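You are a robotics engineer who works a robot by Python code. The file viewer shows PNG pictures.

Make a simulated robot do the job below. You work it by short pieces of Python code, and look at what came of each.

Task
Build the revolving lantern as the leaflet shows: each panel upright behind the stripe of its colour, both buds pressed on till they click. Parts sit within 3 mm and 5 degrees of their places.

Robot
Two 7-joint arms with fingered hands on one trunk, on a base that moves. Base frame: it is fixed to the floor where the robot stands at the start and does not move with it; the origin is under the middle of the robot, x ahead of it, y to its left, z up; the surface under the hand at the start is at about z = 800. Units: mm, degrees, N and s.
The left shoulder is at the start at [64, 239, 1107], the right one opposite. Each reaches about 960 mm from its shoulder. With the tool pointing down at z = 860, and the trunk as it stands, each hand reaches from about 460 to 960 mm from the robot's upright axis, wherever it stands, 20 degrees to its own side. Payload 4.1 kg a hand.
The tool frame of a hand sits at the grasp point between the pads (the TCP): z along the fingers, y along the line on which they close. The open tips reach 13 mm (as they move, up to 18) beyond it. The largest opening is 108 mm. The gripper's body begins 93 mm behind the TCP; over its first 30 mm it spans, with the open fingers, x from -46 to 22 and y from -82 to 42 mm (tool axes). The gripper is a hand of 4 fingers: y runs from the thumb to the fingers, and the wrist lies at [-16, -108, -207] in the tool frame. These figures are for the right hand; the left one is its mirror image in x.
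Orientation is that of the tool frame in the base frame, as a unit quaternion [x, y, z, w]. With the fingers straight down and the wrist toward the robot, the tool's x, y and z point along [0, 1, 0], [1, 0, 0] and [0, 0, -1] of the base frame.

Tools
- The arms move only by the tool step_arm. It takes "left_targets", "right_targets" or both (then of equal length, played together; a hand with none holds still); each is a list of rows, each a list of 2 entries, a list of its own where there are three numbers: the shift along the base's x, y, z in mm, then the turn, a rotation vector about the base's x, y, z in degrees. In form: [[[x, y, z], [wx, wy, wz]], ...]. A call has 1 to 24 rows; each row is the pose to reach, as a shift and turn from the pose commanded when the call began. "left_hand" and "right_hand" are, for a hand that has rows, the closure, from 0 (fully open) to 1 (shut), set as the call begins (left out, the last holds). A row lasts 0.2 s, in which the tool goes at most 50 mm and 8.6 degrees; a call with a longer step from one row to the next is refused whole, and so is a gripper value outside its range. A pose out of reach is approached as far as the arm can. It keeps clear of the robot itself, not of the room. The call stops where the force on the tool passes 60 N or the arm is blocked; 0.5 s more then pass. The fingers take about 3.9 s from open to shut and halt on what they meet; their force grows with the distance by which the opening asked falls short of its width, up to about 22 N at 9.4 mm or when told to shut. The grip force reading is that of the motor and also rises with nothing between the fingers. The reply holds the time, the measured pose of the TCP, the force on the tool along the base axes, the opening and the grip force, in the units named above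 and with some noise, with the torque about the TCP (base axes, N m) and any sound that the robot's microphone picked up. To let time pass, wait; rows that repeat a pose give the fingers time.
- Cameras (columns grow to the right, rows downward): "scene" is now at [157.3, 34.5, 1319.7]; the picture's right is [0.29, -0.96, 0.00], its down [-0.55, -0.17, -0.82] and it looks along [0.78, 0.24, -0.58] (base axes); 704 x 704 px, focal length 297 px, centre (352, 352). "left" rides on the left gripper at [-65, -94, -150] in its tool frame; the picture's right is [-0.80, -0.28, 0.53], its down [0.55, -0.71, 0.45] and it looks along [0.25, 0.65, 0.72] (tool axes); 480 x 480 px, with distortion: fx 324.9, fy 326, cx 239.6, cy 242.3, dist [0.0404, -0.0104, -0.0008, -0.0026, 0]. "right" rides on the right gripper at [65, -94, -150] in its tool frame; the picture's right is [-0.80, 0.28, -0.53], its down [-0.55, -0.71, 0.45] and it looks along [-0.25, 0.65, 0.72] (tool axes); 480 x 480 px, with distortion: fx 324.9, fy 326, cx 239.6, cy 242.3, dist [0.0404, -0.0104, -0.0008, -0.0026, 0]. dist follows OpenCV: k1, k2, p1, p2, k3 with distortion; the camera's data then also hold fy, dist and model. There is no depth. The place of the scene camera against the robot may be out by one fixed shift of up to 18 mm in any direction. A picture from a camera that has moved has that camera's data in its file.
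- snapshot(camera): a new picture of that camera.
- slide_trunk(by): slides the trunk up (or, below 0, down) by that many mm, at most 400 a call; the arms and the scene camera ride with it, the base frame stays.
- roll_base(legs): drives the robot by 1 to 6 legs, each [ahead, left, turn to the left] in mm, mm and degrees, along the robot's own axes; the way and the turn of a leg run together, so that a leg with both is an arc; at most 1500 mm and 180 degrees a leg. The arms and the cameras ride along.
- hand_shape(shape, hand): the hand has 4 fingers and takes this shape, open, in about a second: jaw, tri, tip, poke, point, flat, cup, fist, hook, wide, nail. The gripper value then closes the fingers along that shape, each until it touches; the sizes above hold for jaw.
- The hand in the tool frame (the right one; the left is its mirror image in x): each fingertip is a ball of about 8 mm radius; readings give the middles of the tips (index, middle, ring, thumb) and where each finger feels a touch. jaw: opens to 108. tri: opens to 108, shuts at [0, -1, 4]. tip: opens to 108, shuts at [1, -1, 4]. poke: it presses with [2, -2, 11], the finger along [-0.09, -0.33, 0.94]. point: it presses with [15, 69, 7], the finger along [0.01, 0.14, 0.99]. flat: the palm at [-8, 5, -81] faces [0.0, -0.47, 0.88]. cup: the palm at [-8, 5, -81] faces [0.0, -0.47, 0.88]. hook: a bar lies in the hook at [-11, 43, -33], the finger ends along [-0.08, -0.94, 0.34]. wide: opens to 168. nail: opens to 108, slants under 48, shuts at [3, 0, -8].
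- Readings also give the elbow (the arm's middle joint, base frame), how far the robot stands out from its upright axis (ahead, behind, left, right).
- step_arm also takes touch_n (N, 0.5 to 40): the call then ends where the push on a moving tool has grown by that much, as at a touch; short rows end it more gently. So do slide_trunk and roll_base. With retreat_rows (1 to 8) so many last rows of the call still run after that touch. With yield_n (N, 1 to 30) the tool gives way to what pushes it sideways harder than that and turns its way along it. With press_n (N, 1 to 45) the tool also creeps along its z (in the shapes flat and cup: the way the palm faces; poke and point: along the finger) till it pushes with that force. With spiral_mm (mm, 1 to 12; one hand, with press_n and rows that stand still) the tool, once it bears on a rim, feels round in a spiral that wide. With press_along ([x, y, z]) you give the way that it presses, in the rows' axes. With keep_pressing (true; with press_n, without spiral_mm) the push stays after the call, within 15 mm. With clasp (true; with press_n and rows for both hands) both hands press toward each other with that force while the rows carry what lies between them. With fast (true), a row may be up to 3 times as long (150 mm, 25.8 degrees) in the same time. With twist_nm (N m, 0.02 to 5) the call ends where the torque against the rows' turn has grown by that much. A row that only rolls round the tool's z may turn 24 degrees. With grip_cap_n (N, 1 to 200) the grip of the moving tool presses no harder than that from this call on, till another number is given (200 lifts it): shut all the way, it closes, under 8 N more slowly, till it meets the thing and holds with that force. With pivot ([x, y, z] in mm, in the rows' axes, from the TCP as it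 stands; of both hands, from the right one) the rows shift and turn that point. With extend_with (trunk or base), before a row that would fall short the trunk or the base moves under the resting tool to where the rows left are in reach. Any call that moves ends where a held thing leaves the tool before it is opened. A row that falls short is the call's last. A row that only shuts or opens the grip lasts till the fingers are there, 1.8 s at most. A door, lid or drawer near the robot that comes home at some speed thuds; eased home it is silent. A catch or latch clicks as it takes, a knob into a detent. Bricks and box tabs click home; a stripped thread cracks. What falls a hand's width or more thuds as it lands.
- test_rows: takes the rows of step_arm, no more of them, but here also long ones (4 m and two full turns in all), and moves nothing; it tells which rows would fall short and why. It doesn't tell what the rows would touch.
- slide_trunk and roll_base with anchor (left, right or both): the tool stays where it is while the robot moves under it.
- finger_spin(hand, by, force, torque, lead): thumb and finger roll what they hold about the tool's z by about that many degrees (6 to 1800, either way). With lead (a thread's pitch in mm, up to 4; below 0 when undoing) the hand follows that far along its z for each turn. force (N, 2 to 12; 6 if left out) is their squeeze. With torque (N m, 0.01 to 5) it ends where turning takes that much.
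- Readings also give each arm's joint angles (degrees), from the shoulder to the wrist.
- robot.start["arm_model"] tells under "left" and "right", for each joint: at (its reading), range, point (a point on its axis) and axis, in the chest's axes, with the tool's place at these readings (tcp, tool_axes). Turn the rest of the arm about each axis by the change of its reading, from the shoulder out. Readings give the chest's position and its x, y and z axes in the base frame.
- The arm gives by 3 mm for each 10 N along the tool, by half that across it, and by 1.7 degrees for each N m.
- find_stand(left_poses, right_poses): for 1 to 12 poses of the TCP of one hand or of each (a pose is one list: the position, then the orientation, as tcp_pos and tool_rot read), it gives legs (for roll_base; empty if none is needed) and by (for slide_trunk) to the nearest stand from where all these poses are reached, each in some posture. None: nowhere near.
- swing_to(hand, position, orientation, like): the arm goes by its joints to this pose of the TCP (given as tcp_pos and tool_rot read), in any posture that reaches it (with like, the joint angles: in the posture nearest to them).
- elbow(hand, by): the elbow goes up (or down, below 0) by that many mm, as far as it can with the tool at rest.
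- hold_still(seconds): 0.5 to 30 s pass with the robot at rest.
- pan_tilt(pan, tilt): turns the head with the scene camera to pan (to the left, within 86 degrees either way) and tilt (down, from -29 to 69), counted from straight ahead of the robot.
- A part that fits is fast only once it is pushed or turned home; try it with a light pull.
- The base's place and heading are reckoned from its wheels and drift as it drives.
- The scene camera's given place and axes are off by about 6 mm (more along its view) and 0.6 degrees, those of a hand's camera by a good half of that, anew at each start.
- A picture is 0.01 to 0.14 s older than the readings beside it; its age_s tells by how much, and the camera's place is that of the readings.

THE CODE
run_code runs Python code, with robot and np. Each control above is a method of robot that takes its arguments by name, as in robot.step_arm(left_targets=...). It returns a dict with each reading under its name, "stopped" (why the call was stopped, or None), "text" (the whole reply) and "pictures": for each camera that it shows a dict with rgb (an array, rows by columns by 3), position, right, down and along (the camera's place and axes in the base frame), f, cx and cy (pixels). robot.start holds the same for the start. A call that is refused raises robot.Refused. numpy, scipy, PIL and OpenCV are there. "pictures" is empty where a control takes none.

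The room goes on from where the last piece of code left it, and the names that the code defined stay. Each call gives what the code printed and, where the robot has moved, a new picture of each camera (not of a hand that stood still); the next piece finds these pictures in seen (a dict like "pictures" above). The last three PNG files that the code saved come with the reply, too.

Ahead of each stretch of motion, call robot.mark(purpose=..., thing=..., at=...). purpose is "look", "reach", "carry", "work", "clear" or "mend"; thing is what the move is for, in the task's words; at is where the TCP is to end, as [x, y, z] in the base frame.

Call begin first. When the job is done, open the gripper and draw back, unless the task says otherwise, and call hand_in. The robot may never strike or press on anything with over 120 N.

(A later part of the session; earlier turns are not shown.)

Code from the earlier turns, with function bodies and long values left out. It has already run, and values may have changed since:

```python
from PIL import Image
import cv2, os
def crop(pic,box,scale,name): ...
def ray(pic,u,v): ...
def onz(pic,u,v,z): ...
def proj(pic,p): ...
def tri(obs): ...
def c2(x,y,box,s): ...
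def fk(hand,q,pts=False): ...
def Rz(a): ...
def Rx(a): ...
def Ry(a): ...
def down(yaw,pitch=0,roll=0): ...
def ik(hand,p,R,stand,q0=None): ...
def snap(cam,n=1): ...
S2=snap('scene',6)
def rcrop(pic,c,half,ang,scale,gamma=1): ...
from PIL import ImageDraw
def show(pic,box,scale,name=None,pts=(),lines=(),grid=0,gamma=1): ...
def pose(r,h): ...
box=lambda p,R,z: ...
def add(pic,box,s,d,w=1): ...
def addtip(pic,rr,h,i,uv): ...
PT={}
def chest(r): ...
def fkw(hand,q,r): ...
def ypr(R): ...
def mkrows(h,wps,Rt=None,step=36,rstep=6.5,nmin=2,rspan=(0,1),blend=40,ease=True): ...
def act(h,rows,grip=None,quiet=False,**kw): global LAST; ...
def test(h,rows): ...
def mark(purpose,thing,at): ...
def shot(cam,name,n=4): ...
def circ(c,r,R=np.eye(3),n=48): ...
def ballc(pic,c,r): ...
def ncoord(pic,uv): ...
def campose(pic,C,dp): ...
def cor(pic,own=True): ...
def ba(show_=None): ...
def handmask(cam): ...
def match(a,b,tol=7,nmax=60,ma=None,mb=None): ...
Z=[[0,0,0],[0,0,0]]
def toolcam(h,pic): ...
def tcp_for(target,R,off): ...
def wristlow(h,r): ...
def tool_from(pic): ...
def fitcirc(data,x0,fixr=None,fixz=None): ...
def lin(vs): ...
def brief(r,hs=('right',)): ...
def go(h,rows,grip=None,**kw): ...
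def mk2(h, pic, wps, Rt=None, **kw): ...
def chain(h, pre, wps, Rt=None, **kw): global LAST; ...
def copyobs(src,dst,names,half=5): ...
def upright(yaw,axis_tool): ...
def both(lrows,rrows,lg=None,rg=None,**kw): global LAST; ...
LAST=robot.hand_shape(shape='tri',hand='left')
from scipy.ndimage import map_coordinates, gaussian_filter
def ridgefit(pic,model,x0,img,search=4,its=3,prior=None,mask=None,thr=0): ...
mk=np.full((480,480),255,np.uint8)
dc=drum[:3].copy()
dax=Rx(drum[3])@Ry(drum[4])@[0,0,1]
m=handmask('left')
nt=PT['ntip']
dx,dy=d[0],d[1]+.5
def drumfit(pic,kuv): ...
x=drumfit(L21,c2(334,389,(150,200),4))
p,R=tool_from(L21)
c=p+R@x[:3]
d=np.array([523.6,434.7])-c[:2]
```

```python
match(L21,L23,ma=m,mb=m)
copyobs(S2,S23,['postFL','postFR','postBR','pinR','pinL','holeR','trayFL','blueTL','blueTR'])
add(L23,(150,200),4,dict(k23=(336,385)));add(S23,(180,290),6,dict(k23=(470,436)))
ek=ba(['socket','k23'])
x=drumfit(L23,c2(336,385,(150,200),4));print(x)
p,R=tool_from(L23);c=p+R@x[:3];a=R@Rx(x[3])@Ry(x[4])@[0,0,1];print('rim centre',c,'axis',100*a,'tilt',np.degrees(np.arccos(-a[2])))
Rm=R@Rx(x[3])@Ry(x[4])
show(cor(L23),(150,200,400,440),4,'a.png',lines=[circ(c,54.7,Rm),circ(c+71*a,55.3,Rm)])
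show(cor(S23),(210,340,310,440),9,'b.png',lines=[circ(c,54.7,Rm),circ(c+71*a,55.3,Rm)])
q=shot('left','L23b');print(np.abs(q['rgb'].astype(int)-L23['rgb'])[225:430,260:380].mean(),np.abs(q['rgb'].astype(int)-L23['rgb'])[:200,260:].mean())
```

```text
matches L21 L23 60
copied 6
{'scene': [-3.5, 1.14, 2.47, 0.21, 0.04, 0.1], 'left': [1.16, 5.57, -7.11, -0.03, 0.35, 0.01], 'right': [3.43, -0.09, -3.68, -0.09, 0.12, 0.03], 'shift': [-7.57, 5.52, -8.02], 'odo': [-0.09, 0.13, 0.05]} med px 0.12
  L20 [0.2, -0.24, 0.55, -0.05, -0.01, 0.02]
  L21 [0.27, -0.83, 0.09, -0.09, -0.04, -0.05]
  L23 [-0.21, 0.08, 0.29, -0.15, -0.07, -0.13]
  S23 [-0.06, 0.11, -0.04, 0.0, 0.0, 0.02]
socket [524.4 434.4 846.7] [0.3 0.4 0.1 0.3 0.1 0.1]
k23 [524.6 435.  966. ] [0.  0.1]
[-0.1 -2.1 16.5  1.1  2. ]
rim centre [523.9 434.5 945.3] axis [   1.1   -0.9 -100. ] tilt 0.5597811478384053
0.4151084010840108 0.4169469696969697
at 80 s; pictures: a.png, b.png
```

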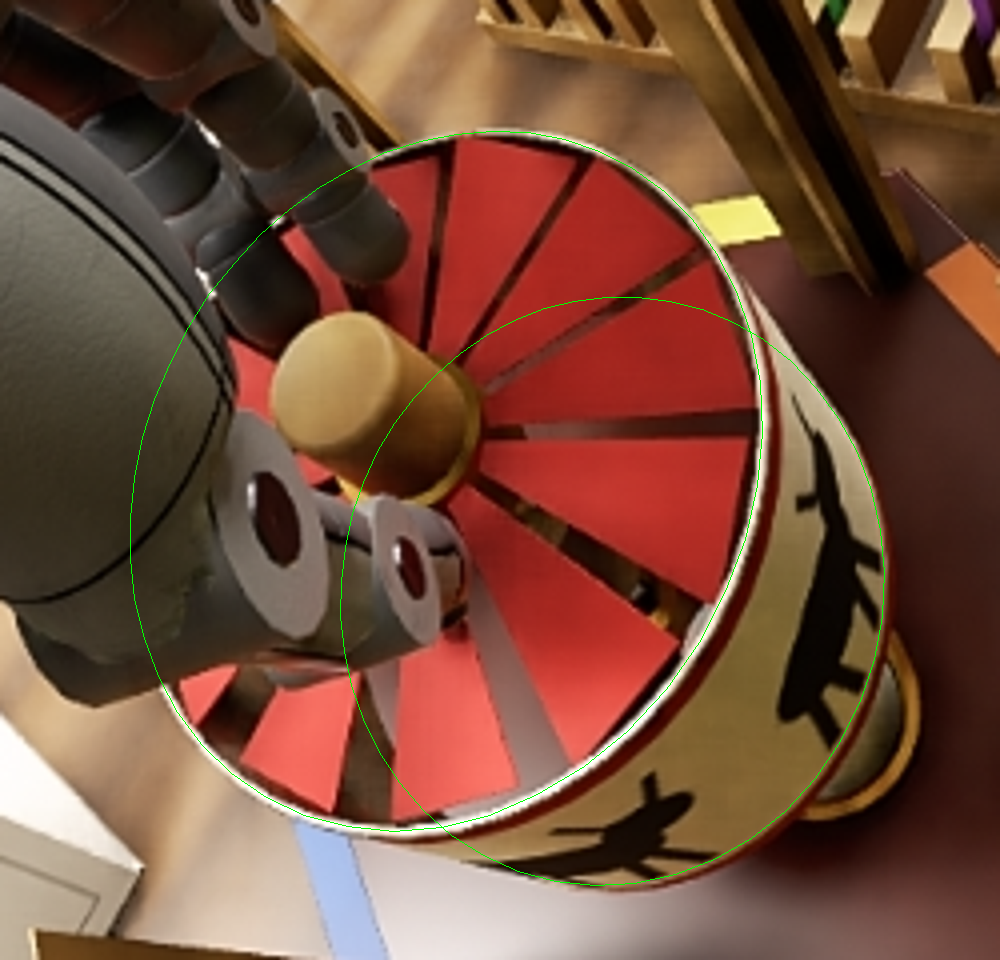

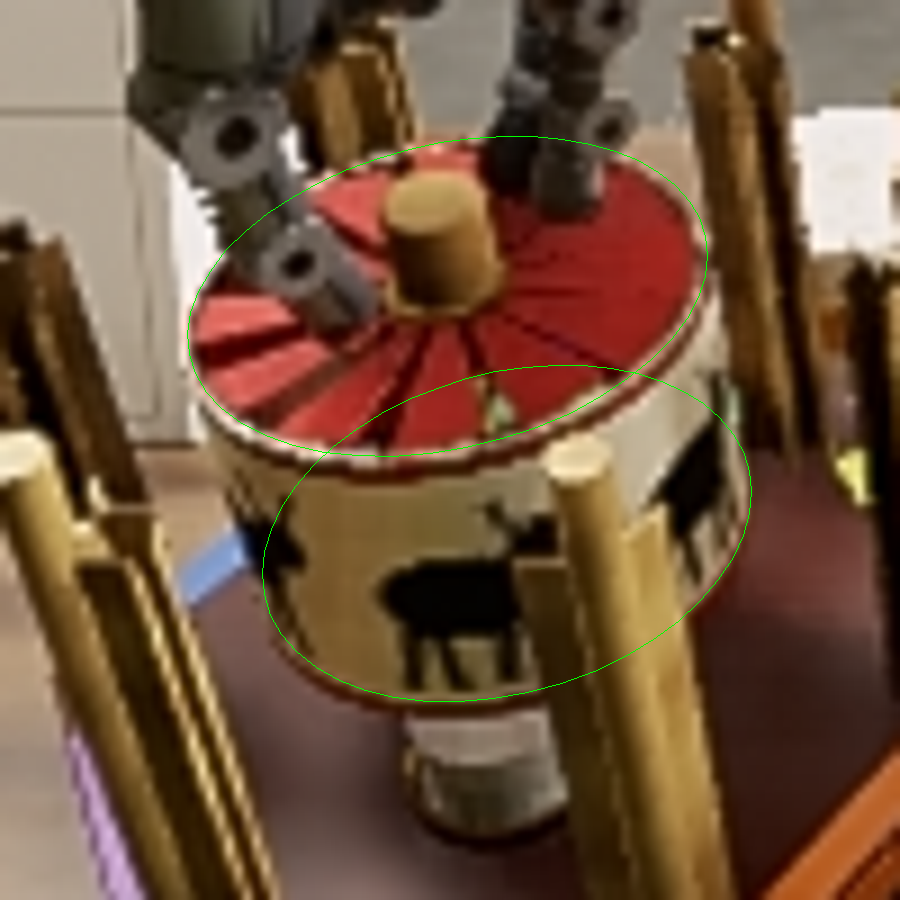

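```python
add(R8,(0,140),3,dict(flO=(541,582),flI=(658,594),gbO=(336,404),gbI=(386,411)))
add(R7,(0,140),3,dict(flO=(259,711),flI=(318,705),gbO=(203,545),gbI=(234,545)))
add(L20,(150,60),3,dict(flO=(838,852),flI=(769,815)))
ek=ba(['flO','flI','gbO','gbI'])
PN=['postBL','pinL','postFL','postFR','pinR','postBR']
def lantern():
    global LC,LY,LR
    X=np.array([PT[n][:2] for n in PN]);LC=np.r_[X.mean(0),0];z=(X[:,0]-LC[0])+1j*(X[:,1]-LC[1])
    w=(z*np.exp(-1j*np.radians(30+60*np.arange(6)))).mean();LY=np.degrees(np.angle(w));LR=abs(w);print('lantern',LC,'yaw %.2f R %.2f'%(LY,LR))
lantern()
for n in ('flO','flI','gbO','gbI','redA','redB','postFR','postFL'): print(n,Rz(-LY)@(PT[n]-LC))
show(R13,(0,30,240,380),4,'a.png',grid=20)
show(R8,(150,50,400,200),5,'b.png',grid=20)
```

```text
{'scene': [-3.46, 1.14, 2.45, 0.21, 0.03, 0.1], 'left': [1.25, 5.51, -7.35, -0.04, 0.33, 0.0], 'right': [3.46, 0.02, -3.71, -0.07, 0.11, 0.03], 'shift': [-7.62, 5.41, -8.03], 'odo': [-0.05, 0.13, 0.05]} med px 0.12
  L20 [0.03, -0.21, 0.55, -0.06, -0.02, 0.03]
  L21 [0.22, -0.86, 0.17, -0.08, -0.02, -0.04]
  L23 [-0.22, 0.09, 0.33, -0.15, -0.06, -0.12]
  S23 [-0.06, 0.11, -0.04, 0.0, 0.0, 0.02]
flO [445.1 377.9 951.1] [0.7 0.8 1.4]
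flI [456.5 380.  953.6] [0.2 0.  0.4]
gbO [428.5 448.1 824.1] [0.1 0.2]
gbI [438.3 448.7 829.2] [0.5 0.7]
lantern [524.3 434.5   0. ] yaw 14.09 R 103.34
flO [-90.5 -35.6 951.1]
flI [-79.  -36.3 953.6]
gbO [-89.6  36.5 824.1]
gbI [-80.   34.7 829.2]
redA [-91.2  34.1 827. ]
redB [-90.8 -34.2 827.2]
postFR [-89.5 -51.9 976.3]
postFL [-89.3  51.9 976.3]
at 80 s; pictures: a.png, b.png
```

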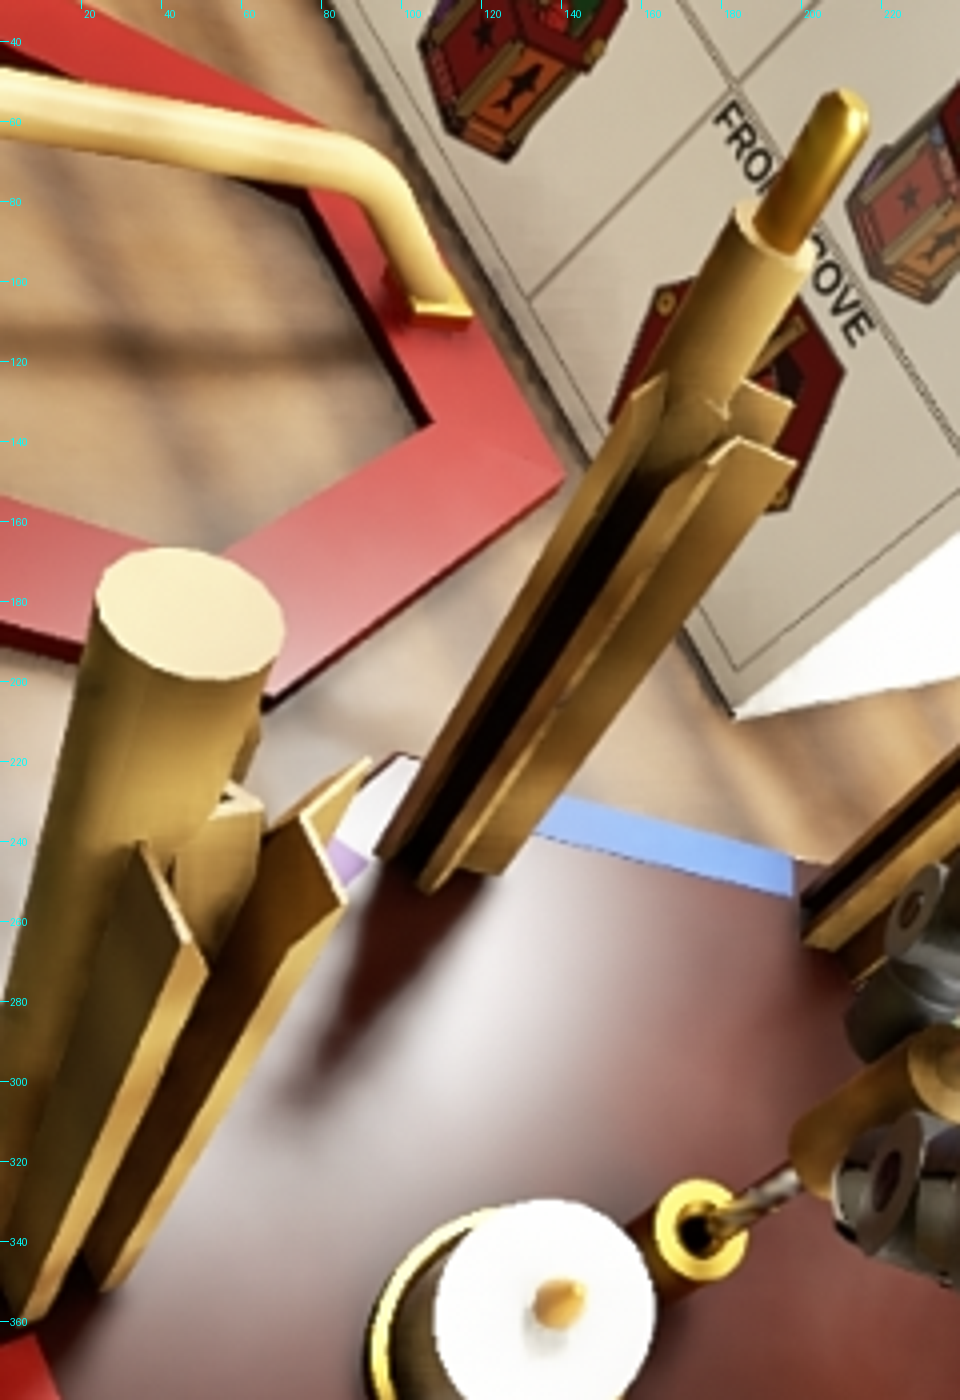

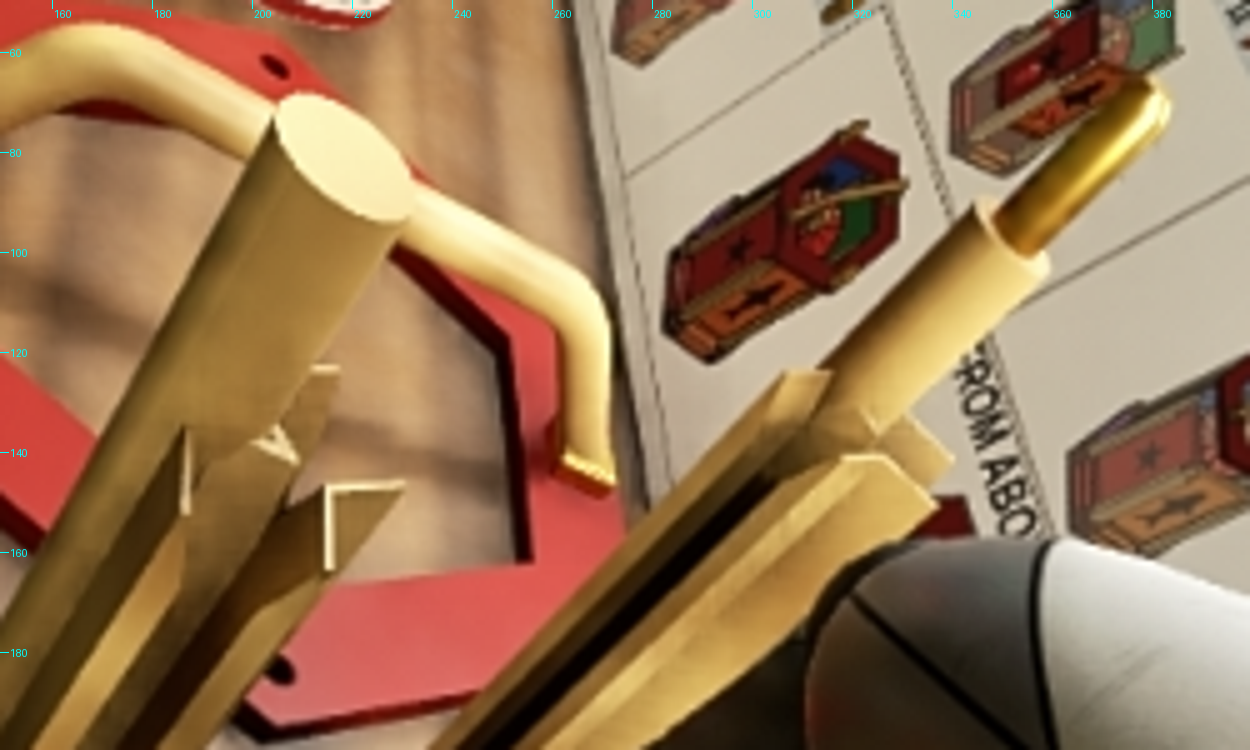

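```python
p,R=tool_from(L17)
for n,a,b in [('thumb1',(374,597),(151,328)),('thumb2',(236,541),(71,235)),('index1',(302,116),(412,186)),('index2',(207,3),(383,105))]:
    X,e=tri([(cor(L17),*c2(*a,(160,200),4)),(cor(S17),*c2(*b,(20,330),7))]);print(n,R.T@(X-p),e)
print(L17['r']['left_fingertips'])
p,R=tool_from(L19)
for n,a,b in [('thumb1',(319,587),(256,187)),('thumb2',(196,572),(180,85)),('index1',(296,281),(424,161)),('index2',(191,147),(425,76))]:
    X,e=tri([(cor(L19),*c2(*a,(170,180),4)),(cor(S19),*c2(*b,(100,250),5))]);print(n,R.T@(X-p),e)
print(L19['r']['left_fingertips'])
# rectified side view in the tool's y-z plane
ys,zs=np.meshgrid(np.arange(-70,60,.15),np.arange(-70,20,.15))
for x0,nm in ((0,'a.png'),):
    uv=proj(cor(S19),p+np.c_[np.full(ys.size,x0),ys.ravel(),zs.ravel()]@R.T).astype(np.float32)
    a=cv2.remap(S19['rgb'],uv[:,0].reshape(ys.shape),uv[:,1].reshape(ys.shape),cv2.INTER_CUBIC)
    im=Image.fromarray(a);d=ImageDraw.Draw(im)
    for y in range(-70,60,10):
        for z in range(-70,20,10): d.ellipse([(y+70)/.15-1,(z+70)/.15-1,(y+70)/.15+1,(z+70)/.15+1],fill='cyan')
        d.text(((y+70)/.15,2),str(y),fill='cyan')
    for z in range(-60,20,10): d.text((2,(z+70)/.15),str(z),fill='cyan')
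    im.save(nm)
for c_ in ('blue','yellow','red','green','purple','orange'):
    a,b=PT[c_+'TL'],PT[c_+'TR'];print(c_,(a+b)/2,np.linalg.norm(a-b),np.degrees(np.arctan2(*(a-b)[1::-1]))-90)
```

```text
thumb1 [ -6.4 -40.4 -16.4] [0.1, 0.1]
thumb2 [-10.9 -45.4 -52.9] [0.1, 0.1]
index1 [-18.3  37.6  -9.4] [0.3, 0.3]
index2 [-20.4  41.6 -36.5] [0.3, 0.3]
[[-10.2, 28.8, 4.6], [10.7, 28.6, 3.8], [27.5, -7.9, -58.9], [1.4, -29.3, 2.7]]
thumb1 [ -9.  -30.1 -17.7] [0.1, 0.1]
thumb2 [-12.3 -41.  -52.9] [0.1, 0.1]
index1 [-18.6  18.6 -10.5] [0.1, 0.1]
index2 [-20.5  27.  -36.5] [0.0, 0.0]
[[-8.8, 11.0, 4.4], [10.2, 11.2, 4.1], [27.5, -4.7, -71.2], [1.6, -19.2, 3.3]]
blue [704.6 285.9 962.9] 83.27304643824344 16.80278282498118
yellow [670.1 275.4 963.3] 83.3604777864654 16.48311183754994
red [635.8 264.6 962.8] 83.61325708414536 16.654379534648697
green [601.3 254.1 963. ] 83.19816375072654 16.4371982489579
purple [567.1 243.1 962.4] 82.84174748709354 16.54451005682678
orange [532.2 232.5 962.7] 84.16040849749173 17.298238530827646
at 80 s; pictures: a.png
```

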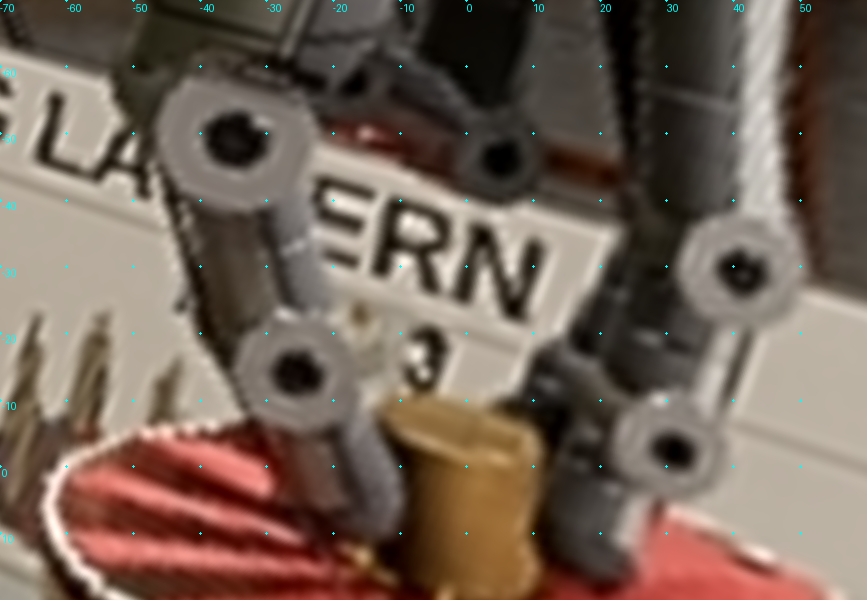

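```python
stand=(-19.9,101.3,14.3,1105)
AZ=dict(green=0,blue=60,purple=120,red=180,orange=240,yellow=300)
AP=84.8
def slot(c): a=np.radians(LY+AZ[c]);return LC+AP*np.array([np.cos(a),np.sin(a),0])
qr=LAST['right_joint angles'];ql=LAST['left_joint angles']
for c_,yws in dict(blue=[74],green=[14],yellow=[-46,134],purple=[134,-46],orange=[74],red=[14]).items():
    for yw in yws:
        for z in (1140,965):
            q,e,mg=ik('right',slot(c_)+[0,0,z],down(yw),stand,qr);print('right',c_,yw,z,q,'err %.1f marg %.0f'%(e,mg))
for n,p_ in [('frame',(450,690,860)),('hover',(430,730,1040)),('cent',(524,434,1070)),('cent',(524,434,1030))]:
    for yw in (-76,104):
        q,e,mg=ik('left',p_,down(yw),stand,ql);print('left',n,yw,q,'err %.1f marg %.0f'%(e,mg))
```

```text
right blue 74 1140 [115.2  11.8 -73.2  58.1 102.8 -62.2  14.1] err 0.0 marg 35
right blue 74 965 [101.3  11.8 -81.9  72.1  86.7 -49.   26. ] err 0.0 marg 35
right green 14 1140 [112.2  11.2 -71.6  63.2  72.3 -87.8  75.6] err 0.0 marg 27
right green 14 965 [105.4  12.1 -90.7  75.7  69.8 -72.6  92.1] err 0.0 marg 35
right yellow -46 1140 [ 134.7    4.6 -112.4   54.2  120.   -98.   120. ] err 0.0 marg 17
right yellow -46 965 [ 118.5    5.8 -105.5   70.1  103.   -92.4  139.1] err 0.0 marg 23
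right yellow 134 1140 [109.1  14.4 -56.8  36.7 124.8 -97.9 -62.7] err 0.0 marg 17
right yellow 134 965 [ 99.5  19.5 -77.9  55.9 134.7 -75.7 -67.3] err 0.0 marg 29
right purple 134 1140 [111.8   1.2 -47.2  39.1 114.9 -91.4 -49.7] err 0.0 marg 24
right purple 134 965 [ 97.8   5.2 -65.2  58.7 117.5 -72.5 -49.6] err 0.0 marg 28
right purple -46 1140 [ 132.8  -19.5  -89.3   21.   102.  -115.   118. ] err 12.5 marg 0
right purple -46 965 [ 123.1  -18.3 -101.3   42.4  109.5 -100.9  136.1] err 0.0 marg 5
right orange 74 1140 [ 91.9  29.2 -46.  102.9  81.5 -84.6  32.7] err 0.0 marg 30
right orange 74 965 [ 81.1  32.  -64.1 112.   67.2 -68.   38.1] err 0.0 marg 32
right red 14 1140 [121.8  21.7 -76.   99.5  85.1 -90.9 104.3] err 0.0 marg 24
right red 14 965 [105.1  15.8 -83.9 108.   66.1 -89.9 116. ] err 0.0 marg 25
left frame -76 [ 48.3  72.4 -38.3  80.1 117.8 -86.6 -74.7] err 0.0 marg 28
left frame 104 [  74.6   74.2  -86.6  110.9   67.2 -100.   143.4] err 0.0 marg 15
left hover -76 [ 77.6  82.3 -60.1  69.8 133.4 -97.9 -76.5] err 0.0 marg 17
left hover 104 [ 109.9   82.8 -108.6  108.6   82.7 -100.1  130.2] err 0.1 marg 15
left cent -76 [ 74.8  61.3 -40.2  98.2 117.1 -85.6 -32.1] err 0.0 marg 29
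left cent 104 [ 112.4   50.   -91.9  103.7  104.  -114.   159.5] err 0.0 marg 1
left cent -76 [ 70.9  61.3 -41.1 100.7 114.7 -82.4 -33.3] err 0.0 marg 33
left cent 104 [ 125.6   44.6 -116.2  105.1  111.2  -93.7  157. ] err 0.0 marg 15
at 80 s; pictures: none, as the robot has not moved
```

```python
def rackpos(c): return (PT[c+'TL']+PT[c+'TR'])/2
RY=16.6
b=rackpos('blue')
mark("reach","blue panel",(b[0],b[1],957))
p,_=pose(LAST,'left')
lr_=mkrows('left',[(p[0],p[1],1065),(425,735,1035)],down(-65),step=30,blend=55,rspan=(0.25,0.97))
rr_=mkrows('right',[(b[0],b[1],986)],down(RY),nmin=len(lr_))
r=both(lr_,rr_,rg=0.875)
shot('right','R24');shot('scene','S24',6);shot('left','L24')
def rect(c,yaw,w=83.4,t=5): 
    return np.array(c)+np.array([[-t/2,-w/2,0],[t/2,-w/2,0],[t/2,w/2,0],[-t/2,w/2,0],[-t/2,-w/2,0]])@Rz(yaw).T
p,R=pose(r,'right')
show(cor(R24),(60,220,330,450),4,'a.png',grid=20,lines=[rect(rackpos(c),RY) for c in ('blue','yellow','red')]+[ballc(cor(R24),p+R@np.array(t),7) for t in r['right_fingertips']])
show(cor(L24),(180,60,480,480),3,'b.png',grid=20,pts=[PT[n] for n in PN+['holeL','holeR']])
```

```text
left t 83.0 p [ 427.2  736.7 1035.8] ypr [-65.   -0.2   0.2] F [0.8, 0.2, -0.2] T [0.02, -0.02, 0.01] w 35.5 gf 0.1 stop None
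   tips [[-8.6, 25.9, 4.1], [9.6, 25.9, 4.2], [26.6, -7.3, -60.0], [1.3, -26.8, 3.2]] q [52.8, 76.7, -17.3, 77.8, 115.8, -103.6, -57.1] chest z 1103.6
right t 83.0 p [704.4 285.1 984.5] ypr [16.7  0.1  0.1] F [0.8, 1.1, 0.2] T [-0.03, 0.02, 0.01] w 12.6 gf 0.1 stop None
   tips [[9.6, 13.9, 3.6], [-8.5, 13.3, 4.6], [-27.6, -7.5, -59.9], [-0.5, -15.4, 3.1]] q [85.3, 33.1, -67.0, 90.9, 55.1, -83.3, 72.6] chest z 1103.6
at 83 s; pictures: scene, right, left, a.png, b.png
```

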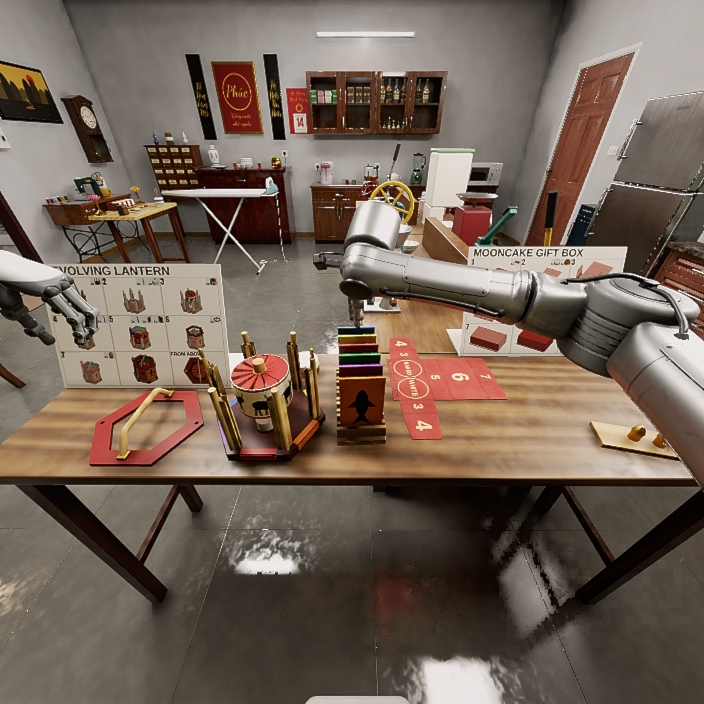

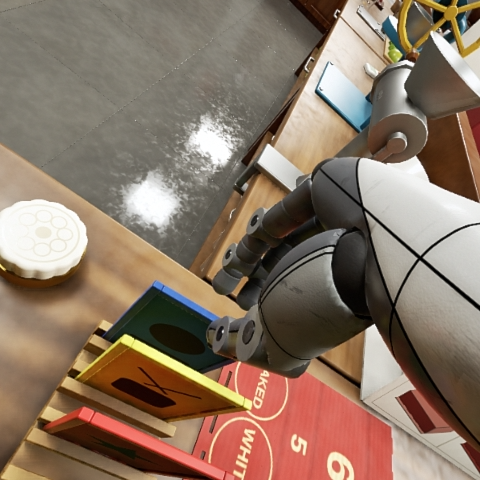

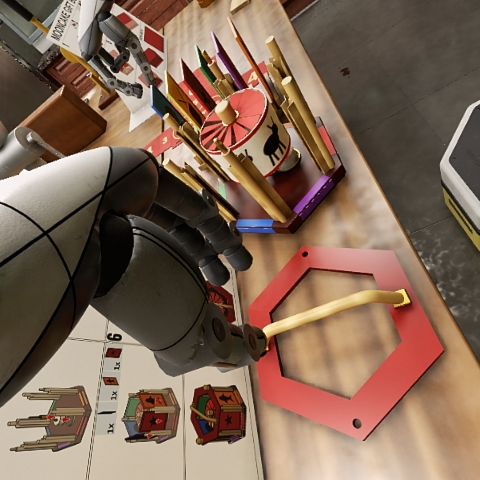

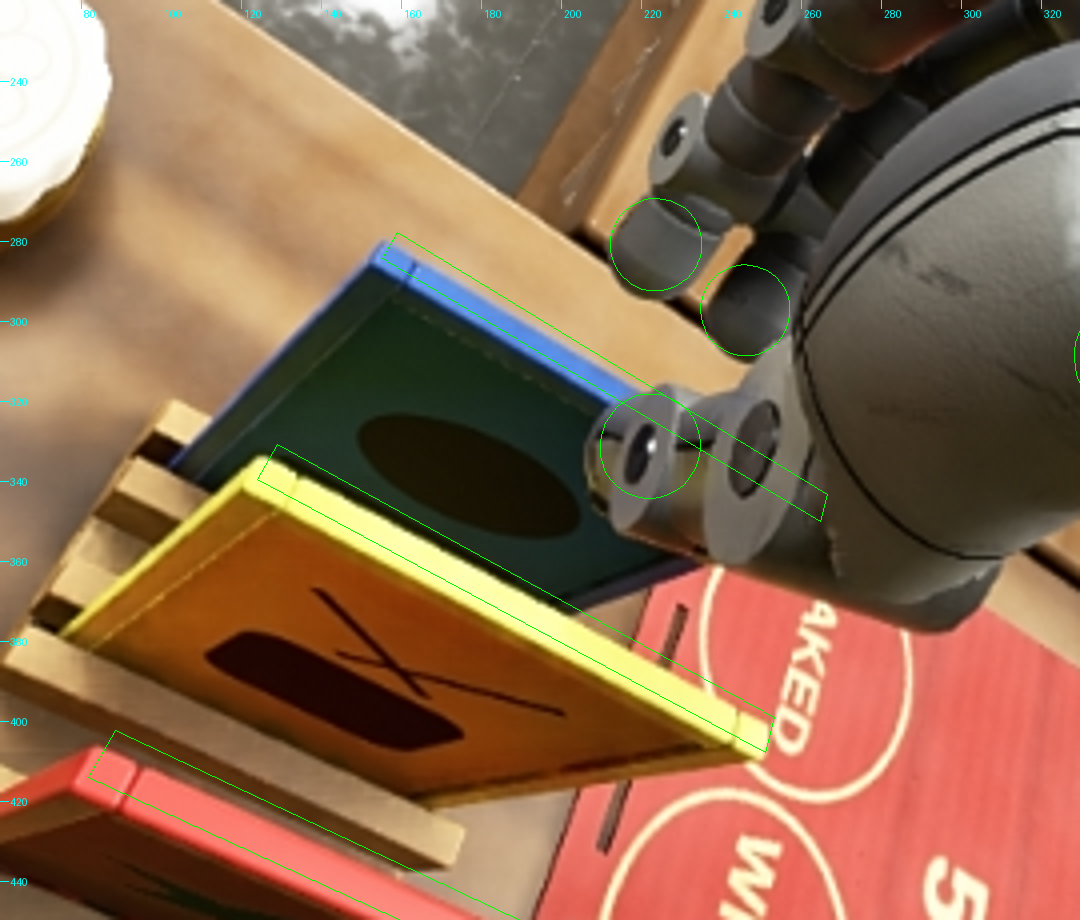

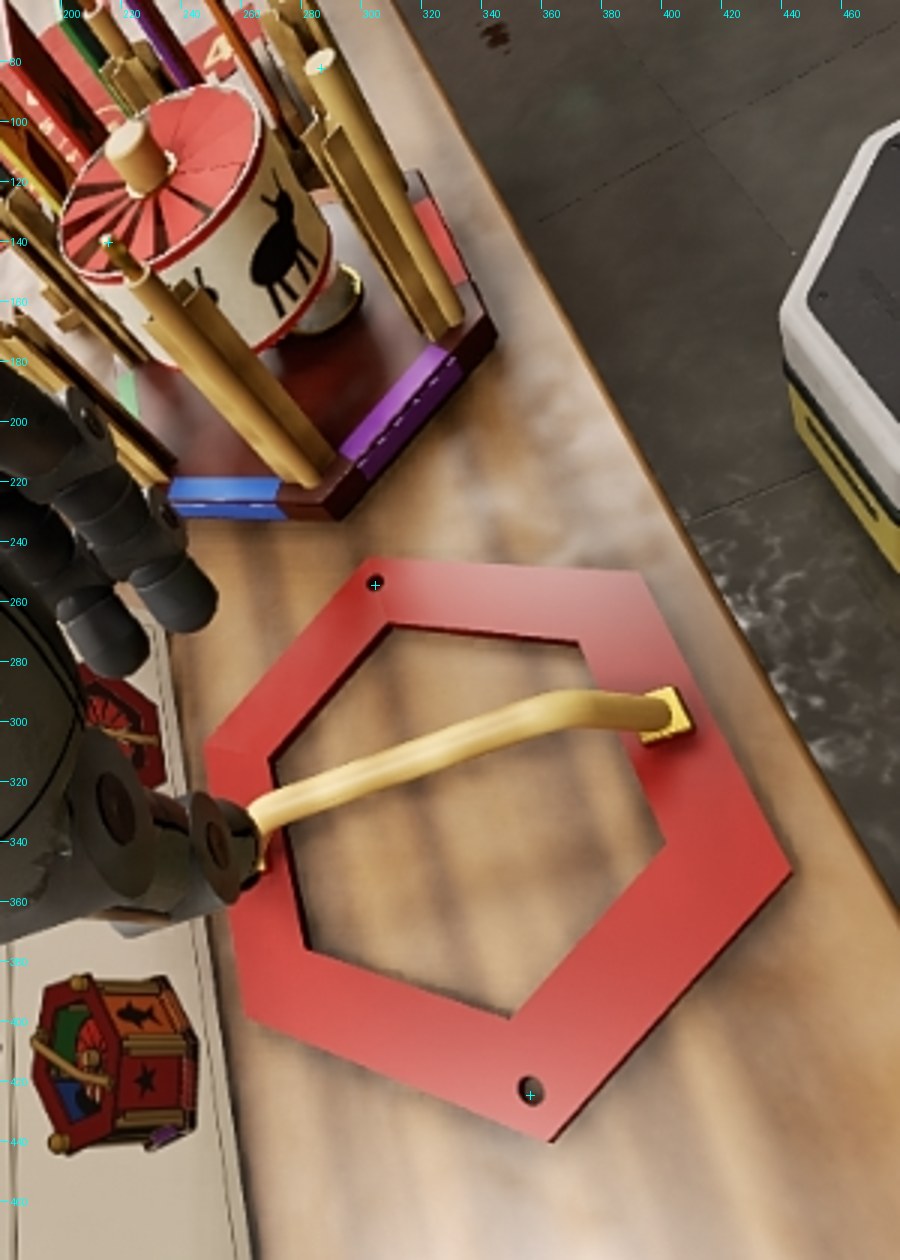

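```python
add(R24,(60,220),4,dict(blueTL=(378,251),yellowTL=(251,472),yellowTR=(766,741),redTL=(83,768)))
add(L24,(180,60),3,dict(postFL=(319,62),pinL=(107,240),holeR=(375,582),holeL=(531,1090),k23=(126,141)))
add(L24,(0,0),1,dict(postFR=(269,39)),.5)
match(R15,R24,nmax=30)
ek=ba(['blueTL','blueTR','yellowTL','yellowTR','k23','holeL','holeR']);lantern()
print(tool_from(R24)[0])
b=rackpos('blue');Rg=down(RY)
tg=tcp_for((b[0],b[1],962.8),Rg,[0,-1,-6])
r=go('right',mk2('right',R24,[tg+[0,0,18],tg],Rg,step=8,blend=4))
shot('right','R25a')
r=act('right',[Z],grip=1,grip_cap_n=12)
shot('right','R25');shot('left','L25')
show(cor(R25a),(60,220,330,450),4,'a.png',grid=20,lines=[rect(rackpos(c),RY) for c in ('blue','yellow','red')])
show(cor(R25),(60,220,330,450),4,'b.png',grid=20,lines=[rect(rackpos(c),RY) for c in ('blue','yellow','red')])
```

```text
matches R15 R24 30
{'scene': [-3.59, 0.92, 2.8, 0.16, 0.03, 0.09], 'left': [1.21, 5.33, -7.51, -0.09, 0.36, 0.03], 'right': [3.59, -0.16, -3.77, -0.1, 0.08, 0.04], 'shift': [-7.55, 5.58, -7.56], 'odo': [-0.18, 0.22, 0.03]} med px 0.12
  L23 [-0.25, 0.02, 0.33, -0.16, -0.06, -0.12]
  S23 [-0.06, 0.12, -0.05, 0.0, 0.0, 0.03]
  R24 [0.83, -0.53, -0.0, 0.06, -0.07, -0.02]
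  L24 [0.03, 0.17, -0.17, 0.15, -0.02, -0.02]
blueTL [691.9 325.9 962.7] [0.4 0.3 0.2 1.1 0.1 0.1 0.3 0.1 0.2 0.3 0.2 0.3]
blueTR [716.  246.2 963.7] [0.2 0.4 0.1 0.2 0.2 0.1 0.1 0.4 0.2]
yellowTL [657.3 315.5 963.1] [0.1 0.3 0.9 0.2 0.2 0.5]
yellowTR [681.5 235.6 964.2] [0.2 0.2 0.5 0.6 0.2]
k23 [523.6 434.7 966.9] [0.  0.2 0. ]
holeL [424.5 789.6 807.2] [0.3 0.2 0.  0.3 0.3 0.2 0.2 0.1]
holeR [474.8 588.9 807.5] [0.3 0.1 0.1 0.6 0.7 0.3 0.7 0.  0.2 0.3 0.4 0.1 0.3 0.1]
lantern [524.  434.5   0. ] yaw 14.06 R 103.26
[704.6 285.2 984.8]
right t 84.7 p [704.3 286.6 957.5] ypr [16.7  0.1  0.1] F [0.4, -0.1, 0.2] T [0.02, -0.02, 0.01] w 12.6 gf 0.1 stop None
   tips [[9.6, 13.9, 3.6], [-8.5, 13.3, 4.6], [-27.6, -7.5, -59.9], [-0.5, -15.4, 3.1]] q [83.0, 32.6, -68.7, 91.2, 52.6, -81.4, 73.8] chest z 1105.7
right t 86.0 p [704.3 286.7 957.3] ypr [16.8 -0.   0.2] F [0.3, -0.1, 0.1] T [-0.03, -0.01, 0.04] w 0.0 gf 11.7 stop None
   tips [[9.5, 7.7, 4.4], [-8.8, 6.8, 4.1], [-27.1, -8.5, -64.4], [1.5, -9.3, 3.3]] q [83.0, 32.6, -68.7, 91.2, 52.6, -81.4, 73.8] chest z 1105.6
    left_mean force : [0.13, 0.12, 0.03]
    right_mean force : [0.08, -0.04, 0.28]
    right_touch : [[8.5, 3.1, 3.5], [-9.1, 2.2, 3.3], None, [0.7, -2.9, 3.2]]
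at 86 s; pictures: scene, right, a.png, b.png
```

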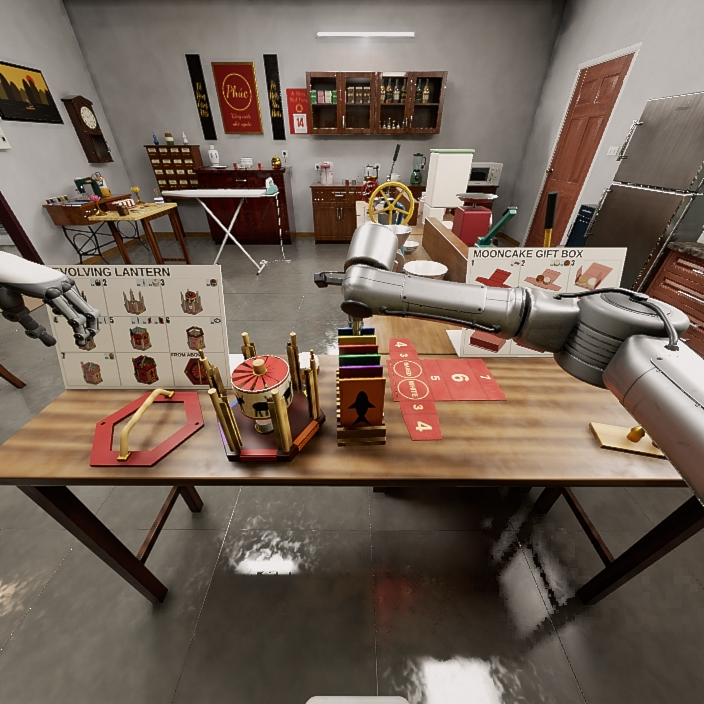

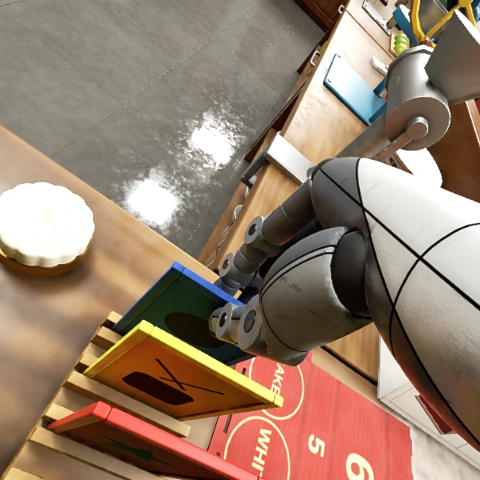

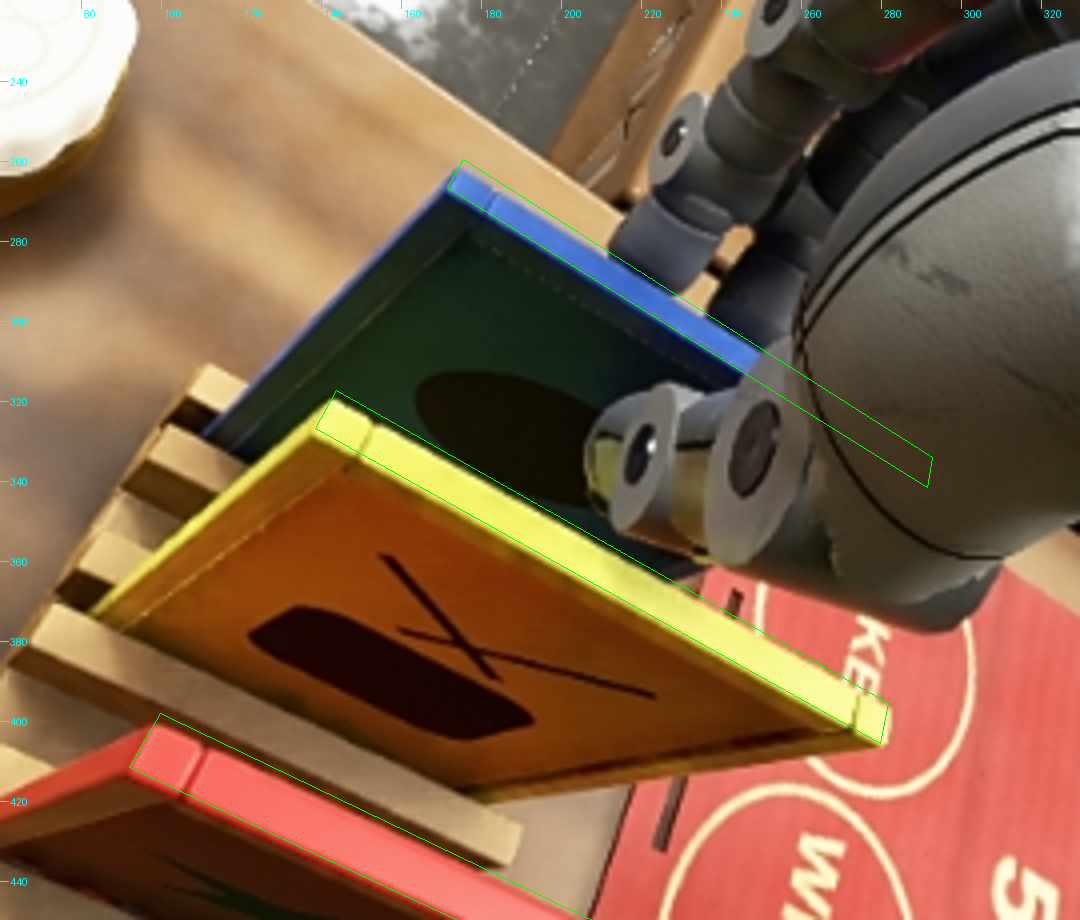

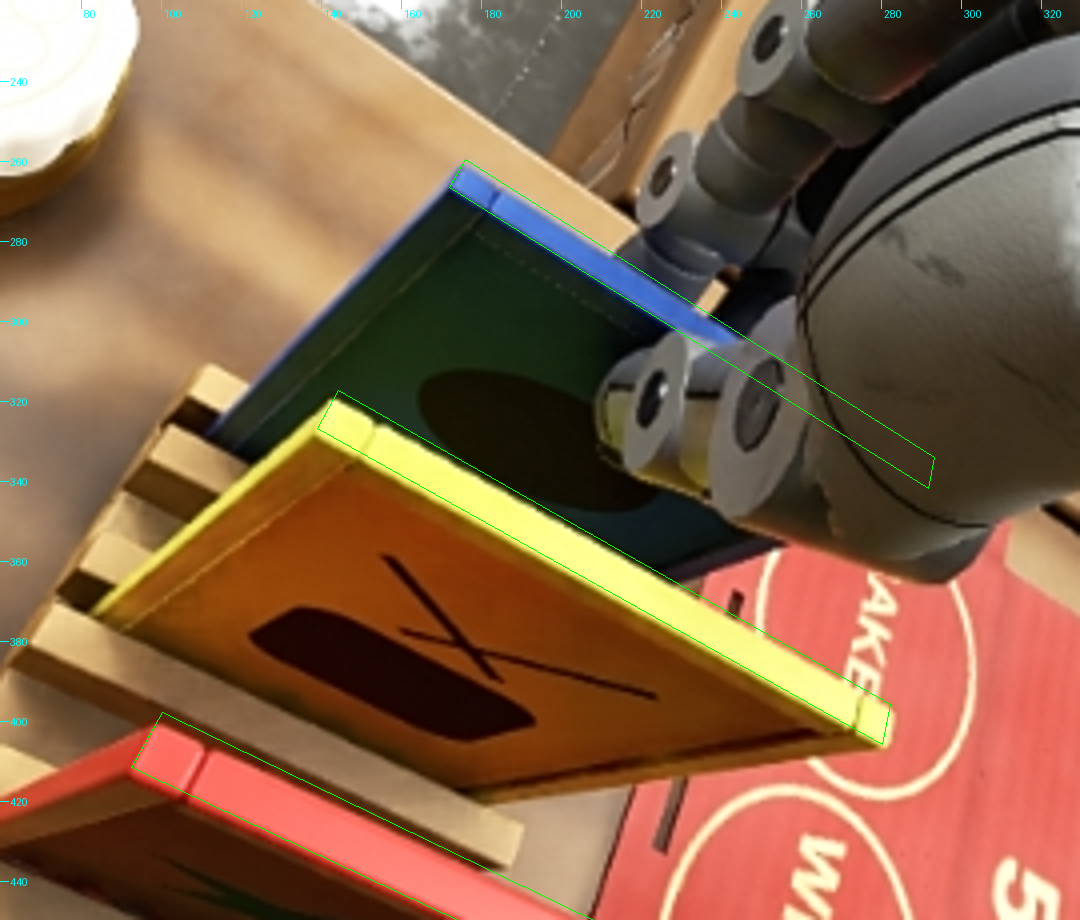

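```python
s=slot('blue');p,_=pose(LAST,'right')
mark("carry","blue panel",(s[0],s[1],968))
rows=chain('right',[(0,0,5),(0,0,14),(0,0,27)],[(p[0],p[1],1170),(s[0],s[1],1160)],down(LY+60),step=30,rstep=7,blend=45,rspan=(0.38,0.97));print(len(rows))
r=go('right',rows)
shot('right','R26');shot('scene','S26',6);shot('left','L26')
show(cor(R26),(60,220,330,450),4,'a.png',grid=20)
show(cor(S26),(150,230,310,400),6,'b.png',grid=20)
show(cor(L26),(40,0,300,240),4,'c.png',grid=20)
```

```text
20
right t 90.6 p [ 547.9  514.6 1160.5] ypr [73.9 -0.1  0. ] F [0.6, -0.8, -0.9] T [0.03, 0.04, 0.01] w 0.5 gf 12.4 stop None
   tips [[9.5, 7.7, 4.4], [-9.8, 6.7, 4.1], [-27.5, -3.4, -70.9], [1.5, -9.3, 3.3]] q [107.9, 8.3, -52.5, 58.8, 83.6, -75.8, 15.6] chest z 1104.9
    right_touch : [[10.6, 3.0, 4.0], [-9.0, 1.8, 3.8], None, [1.0, -2.8, 3.1]]
at 91 s; pictures: scene, right, a.png, b.png, c.png
```

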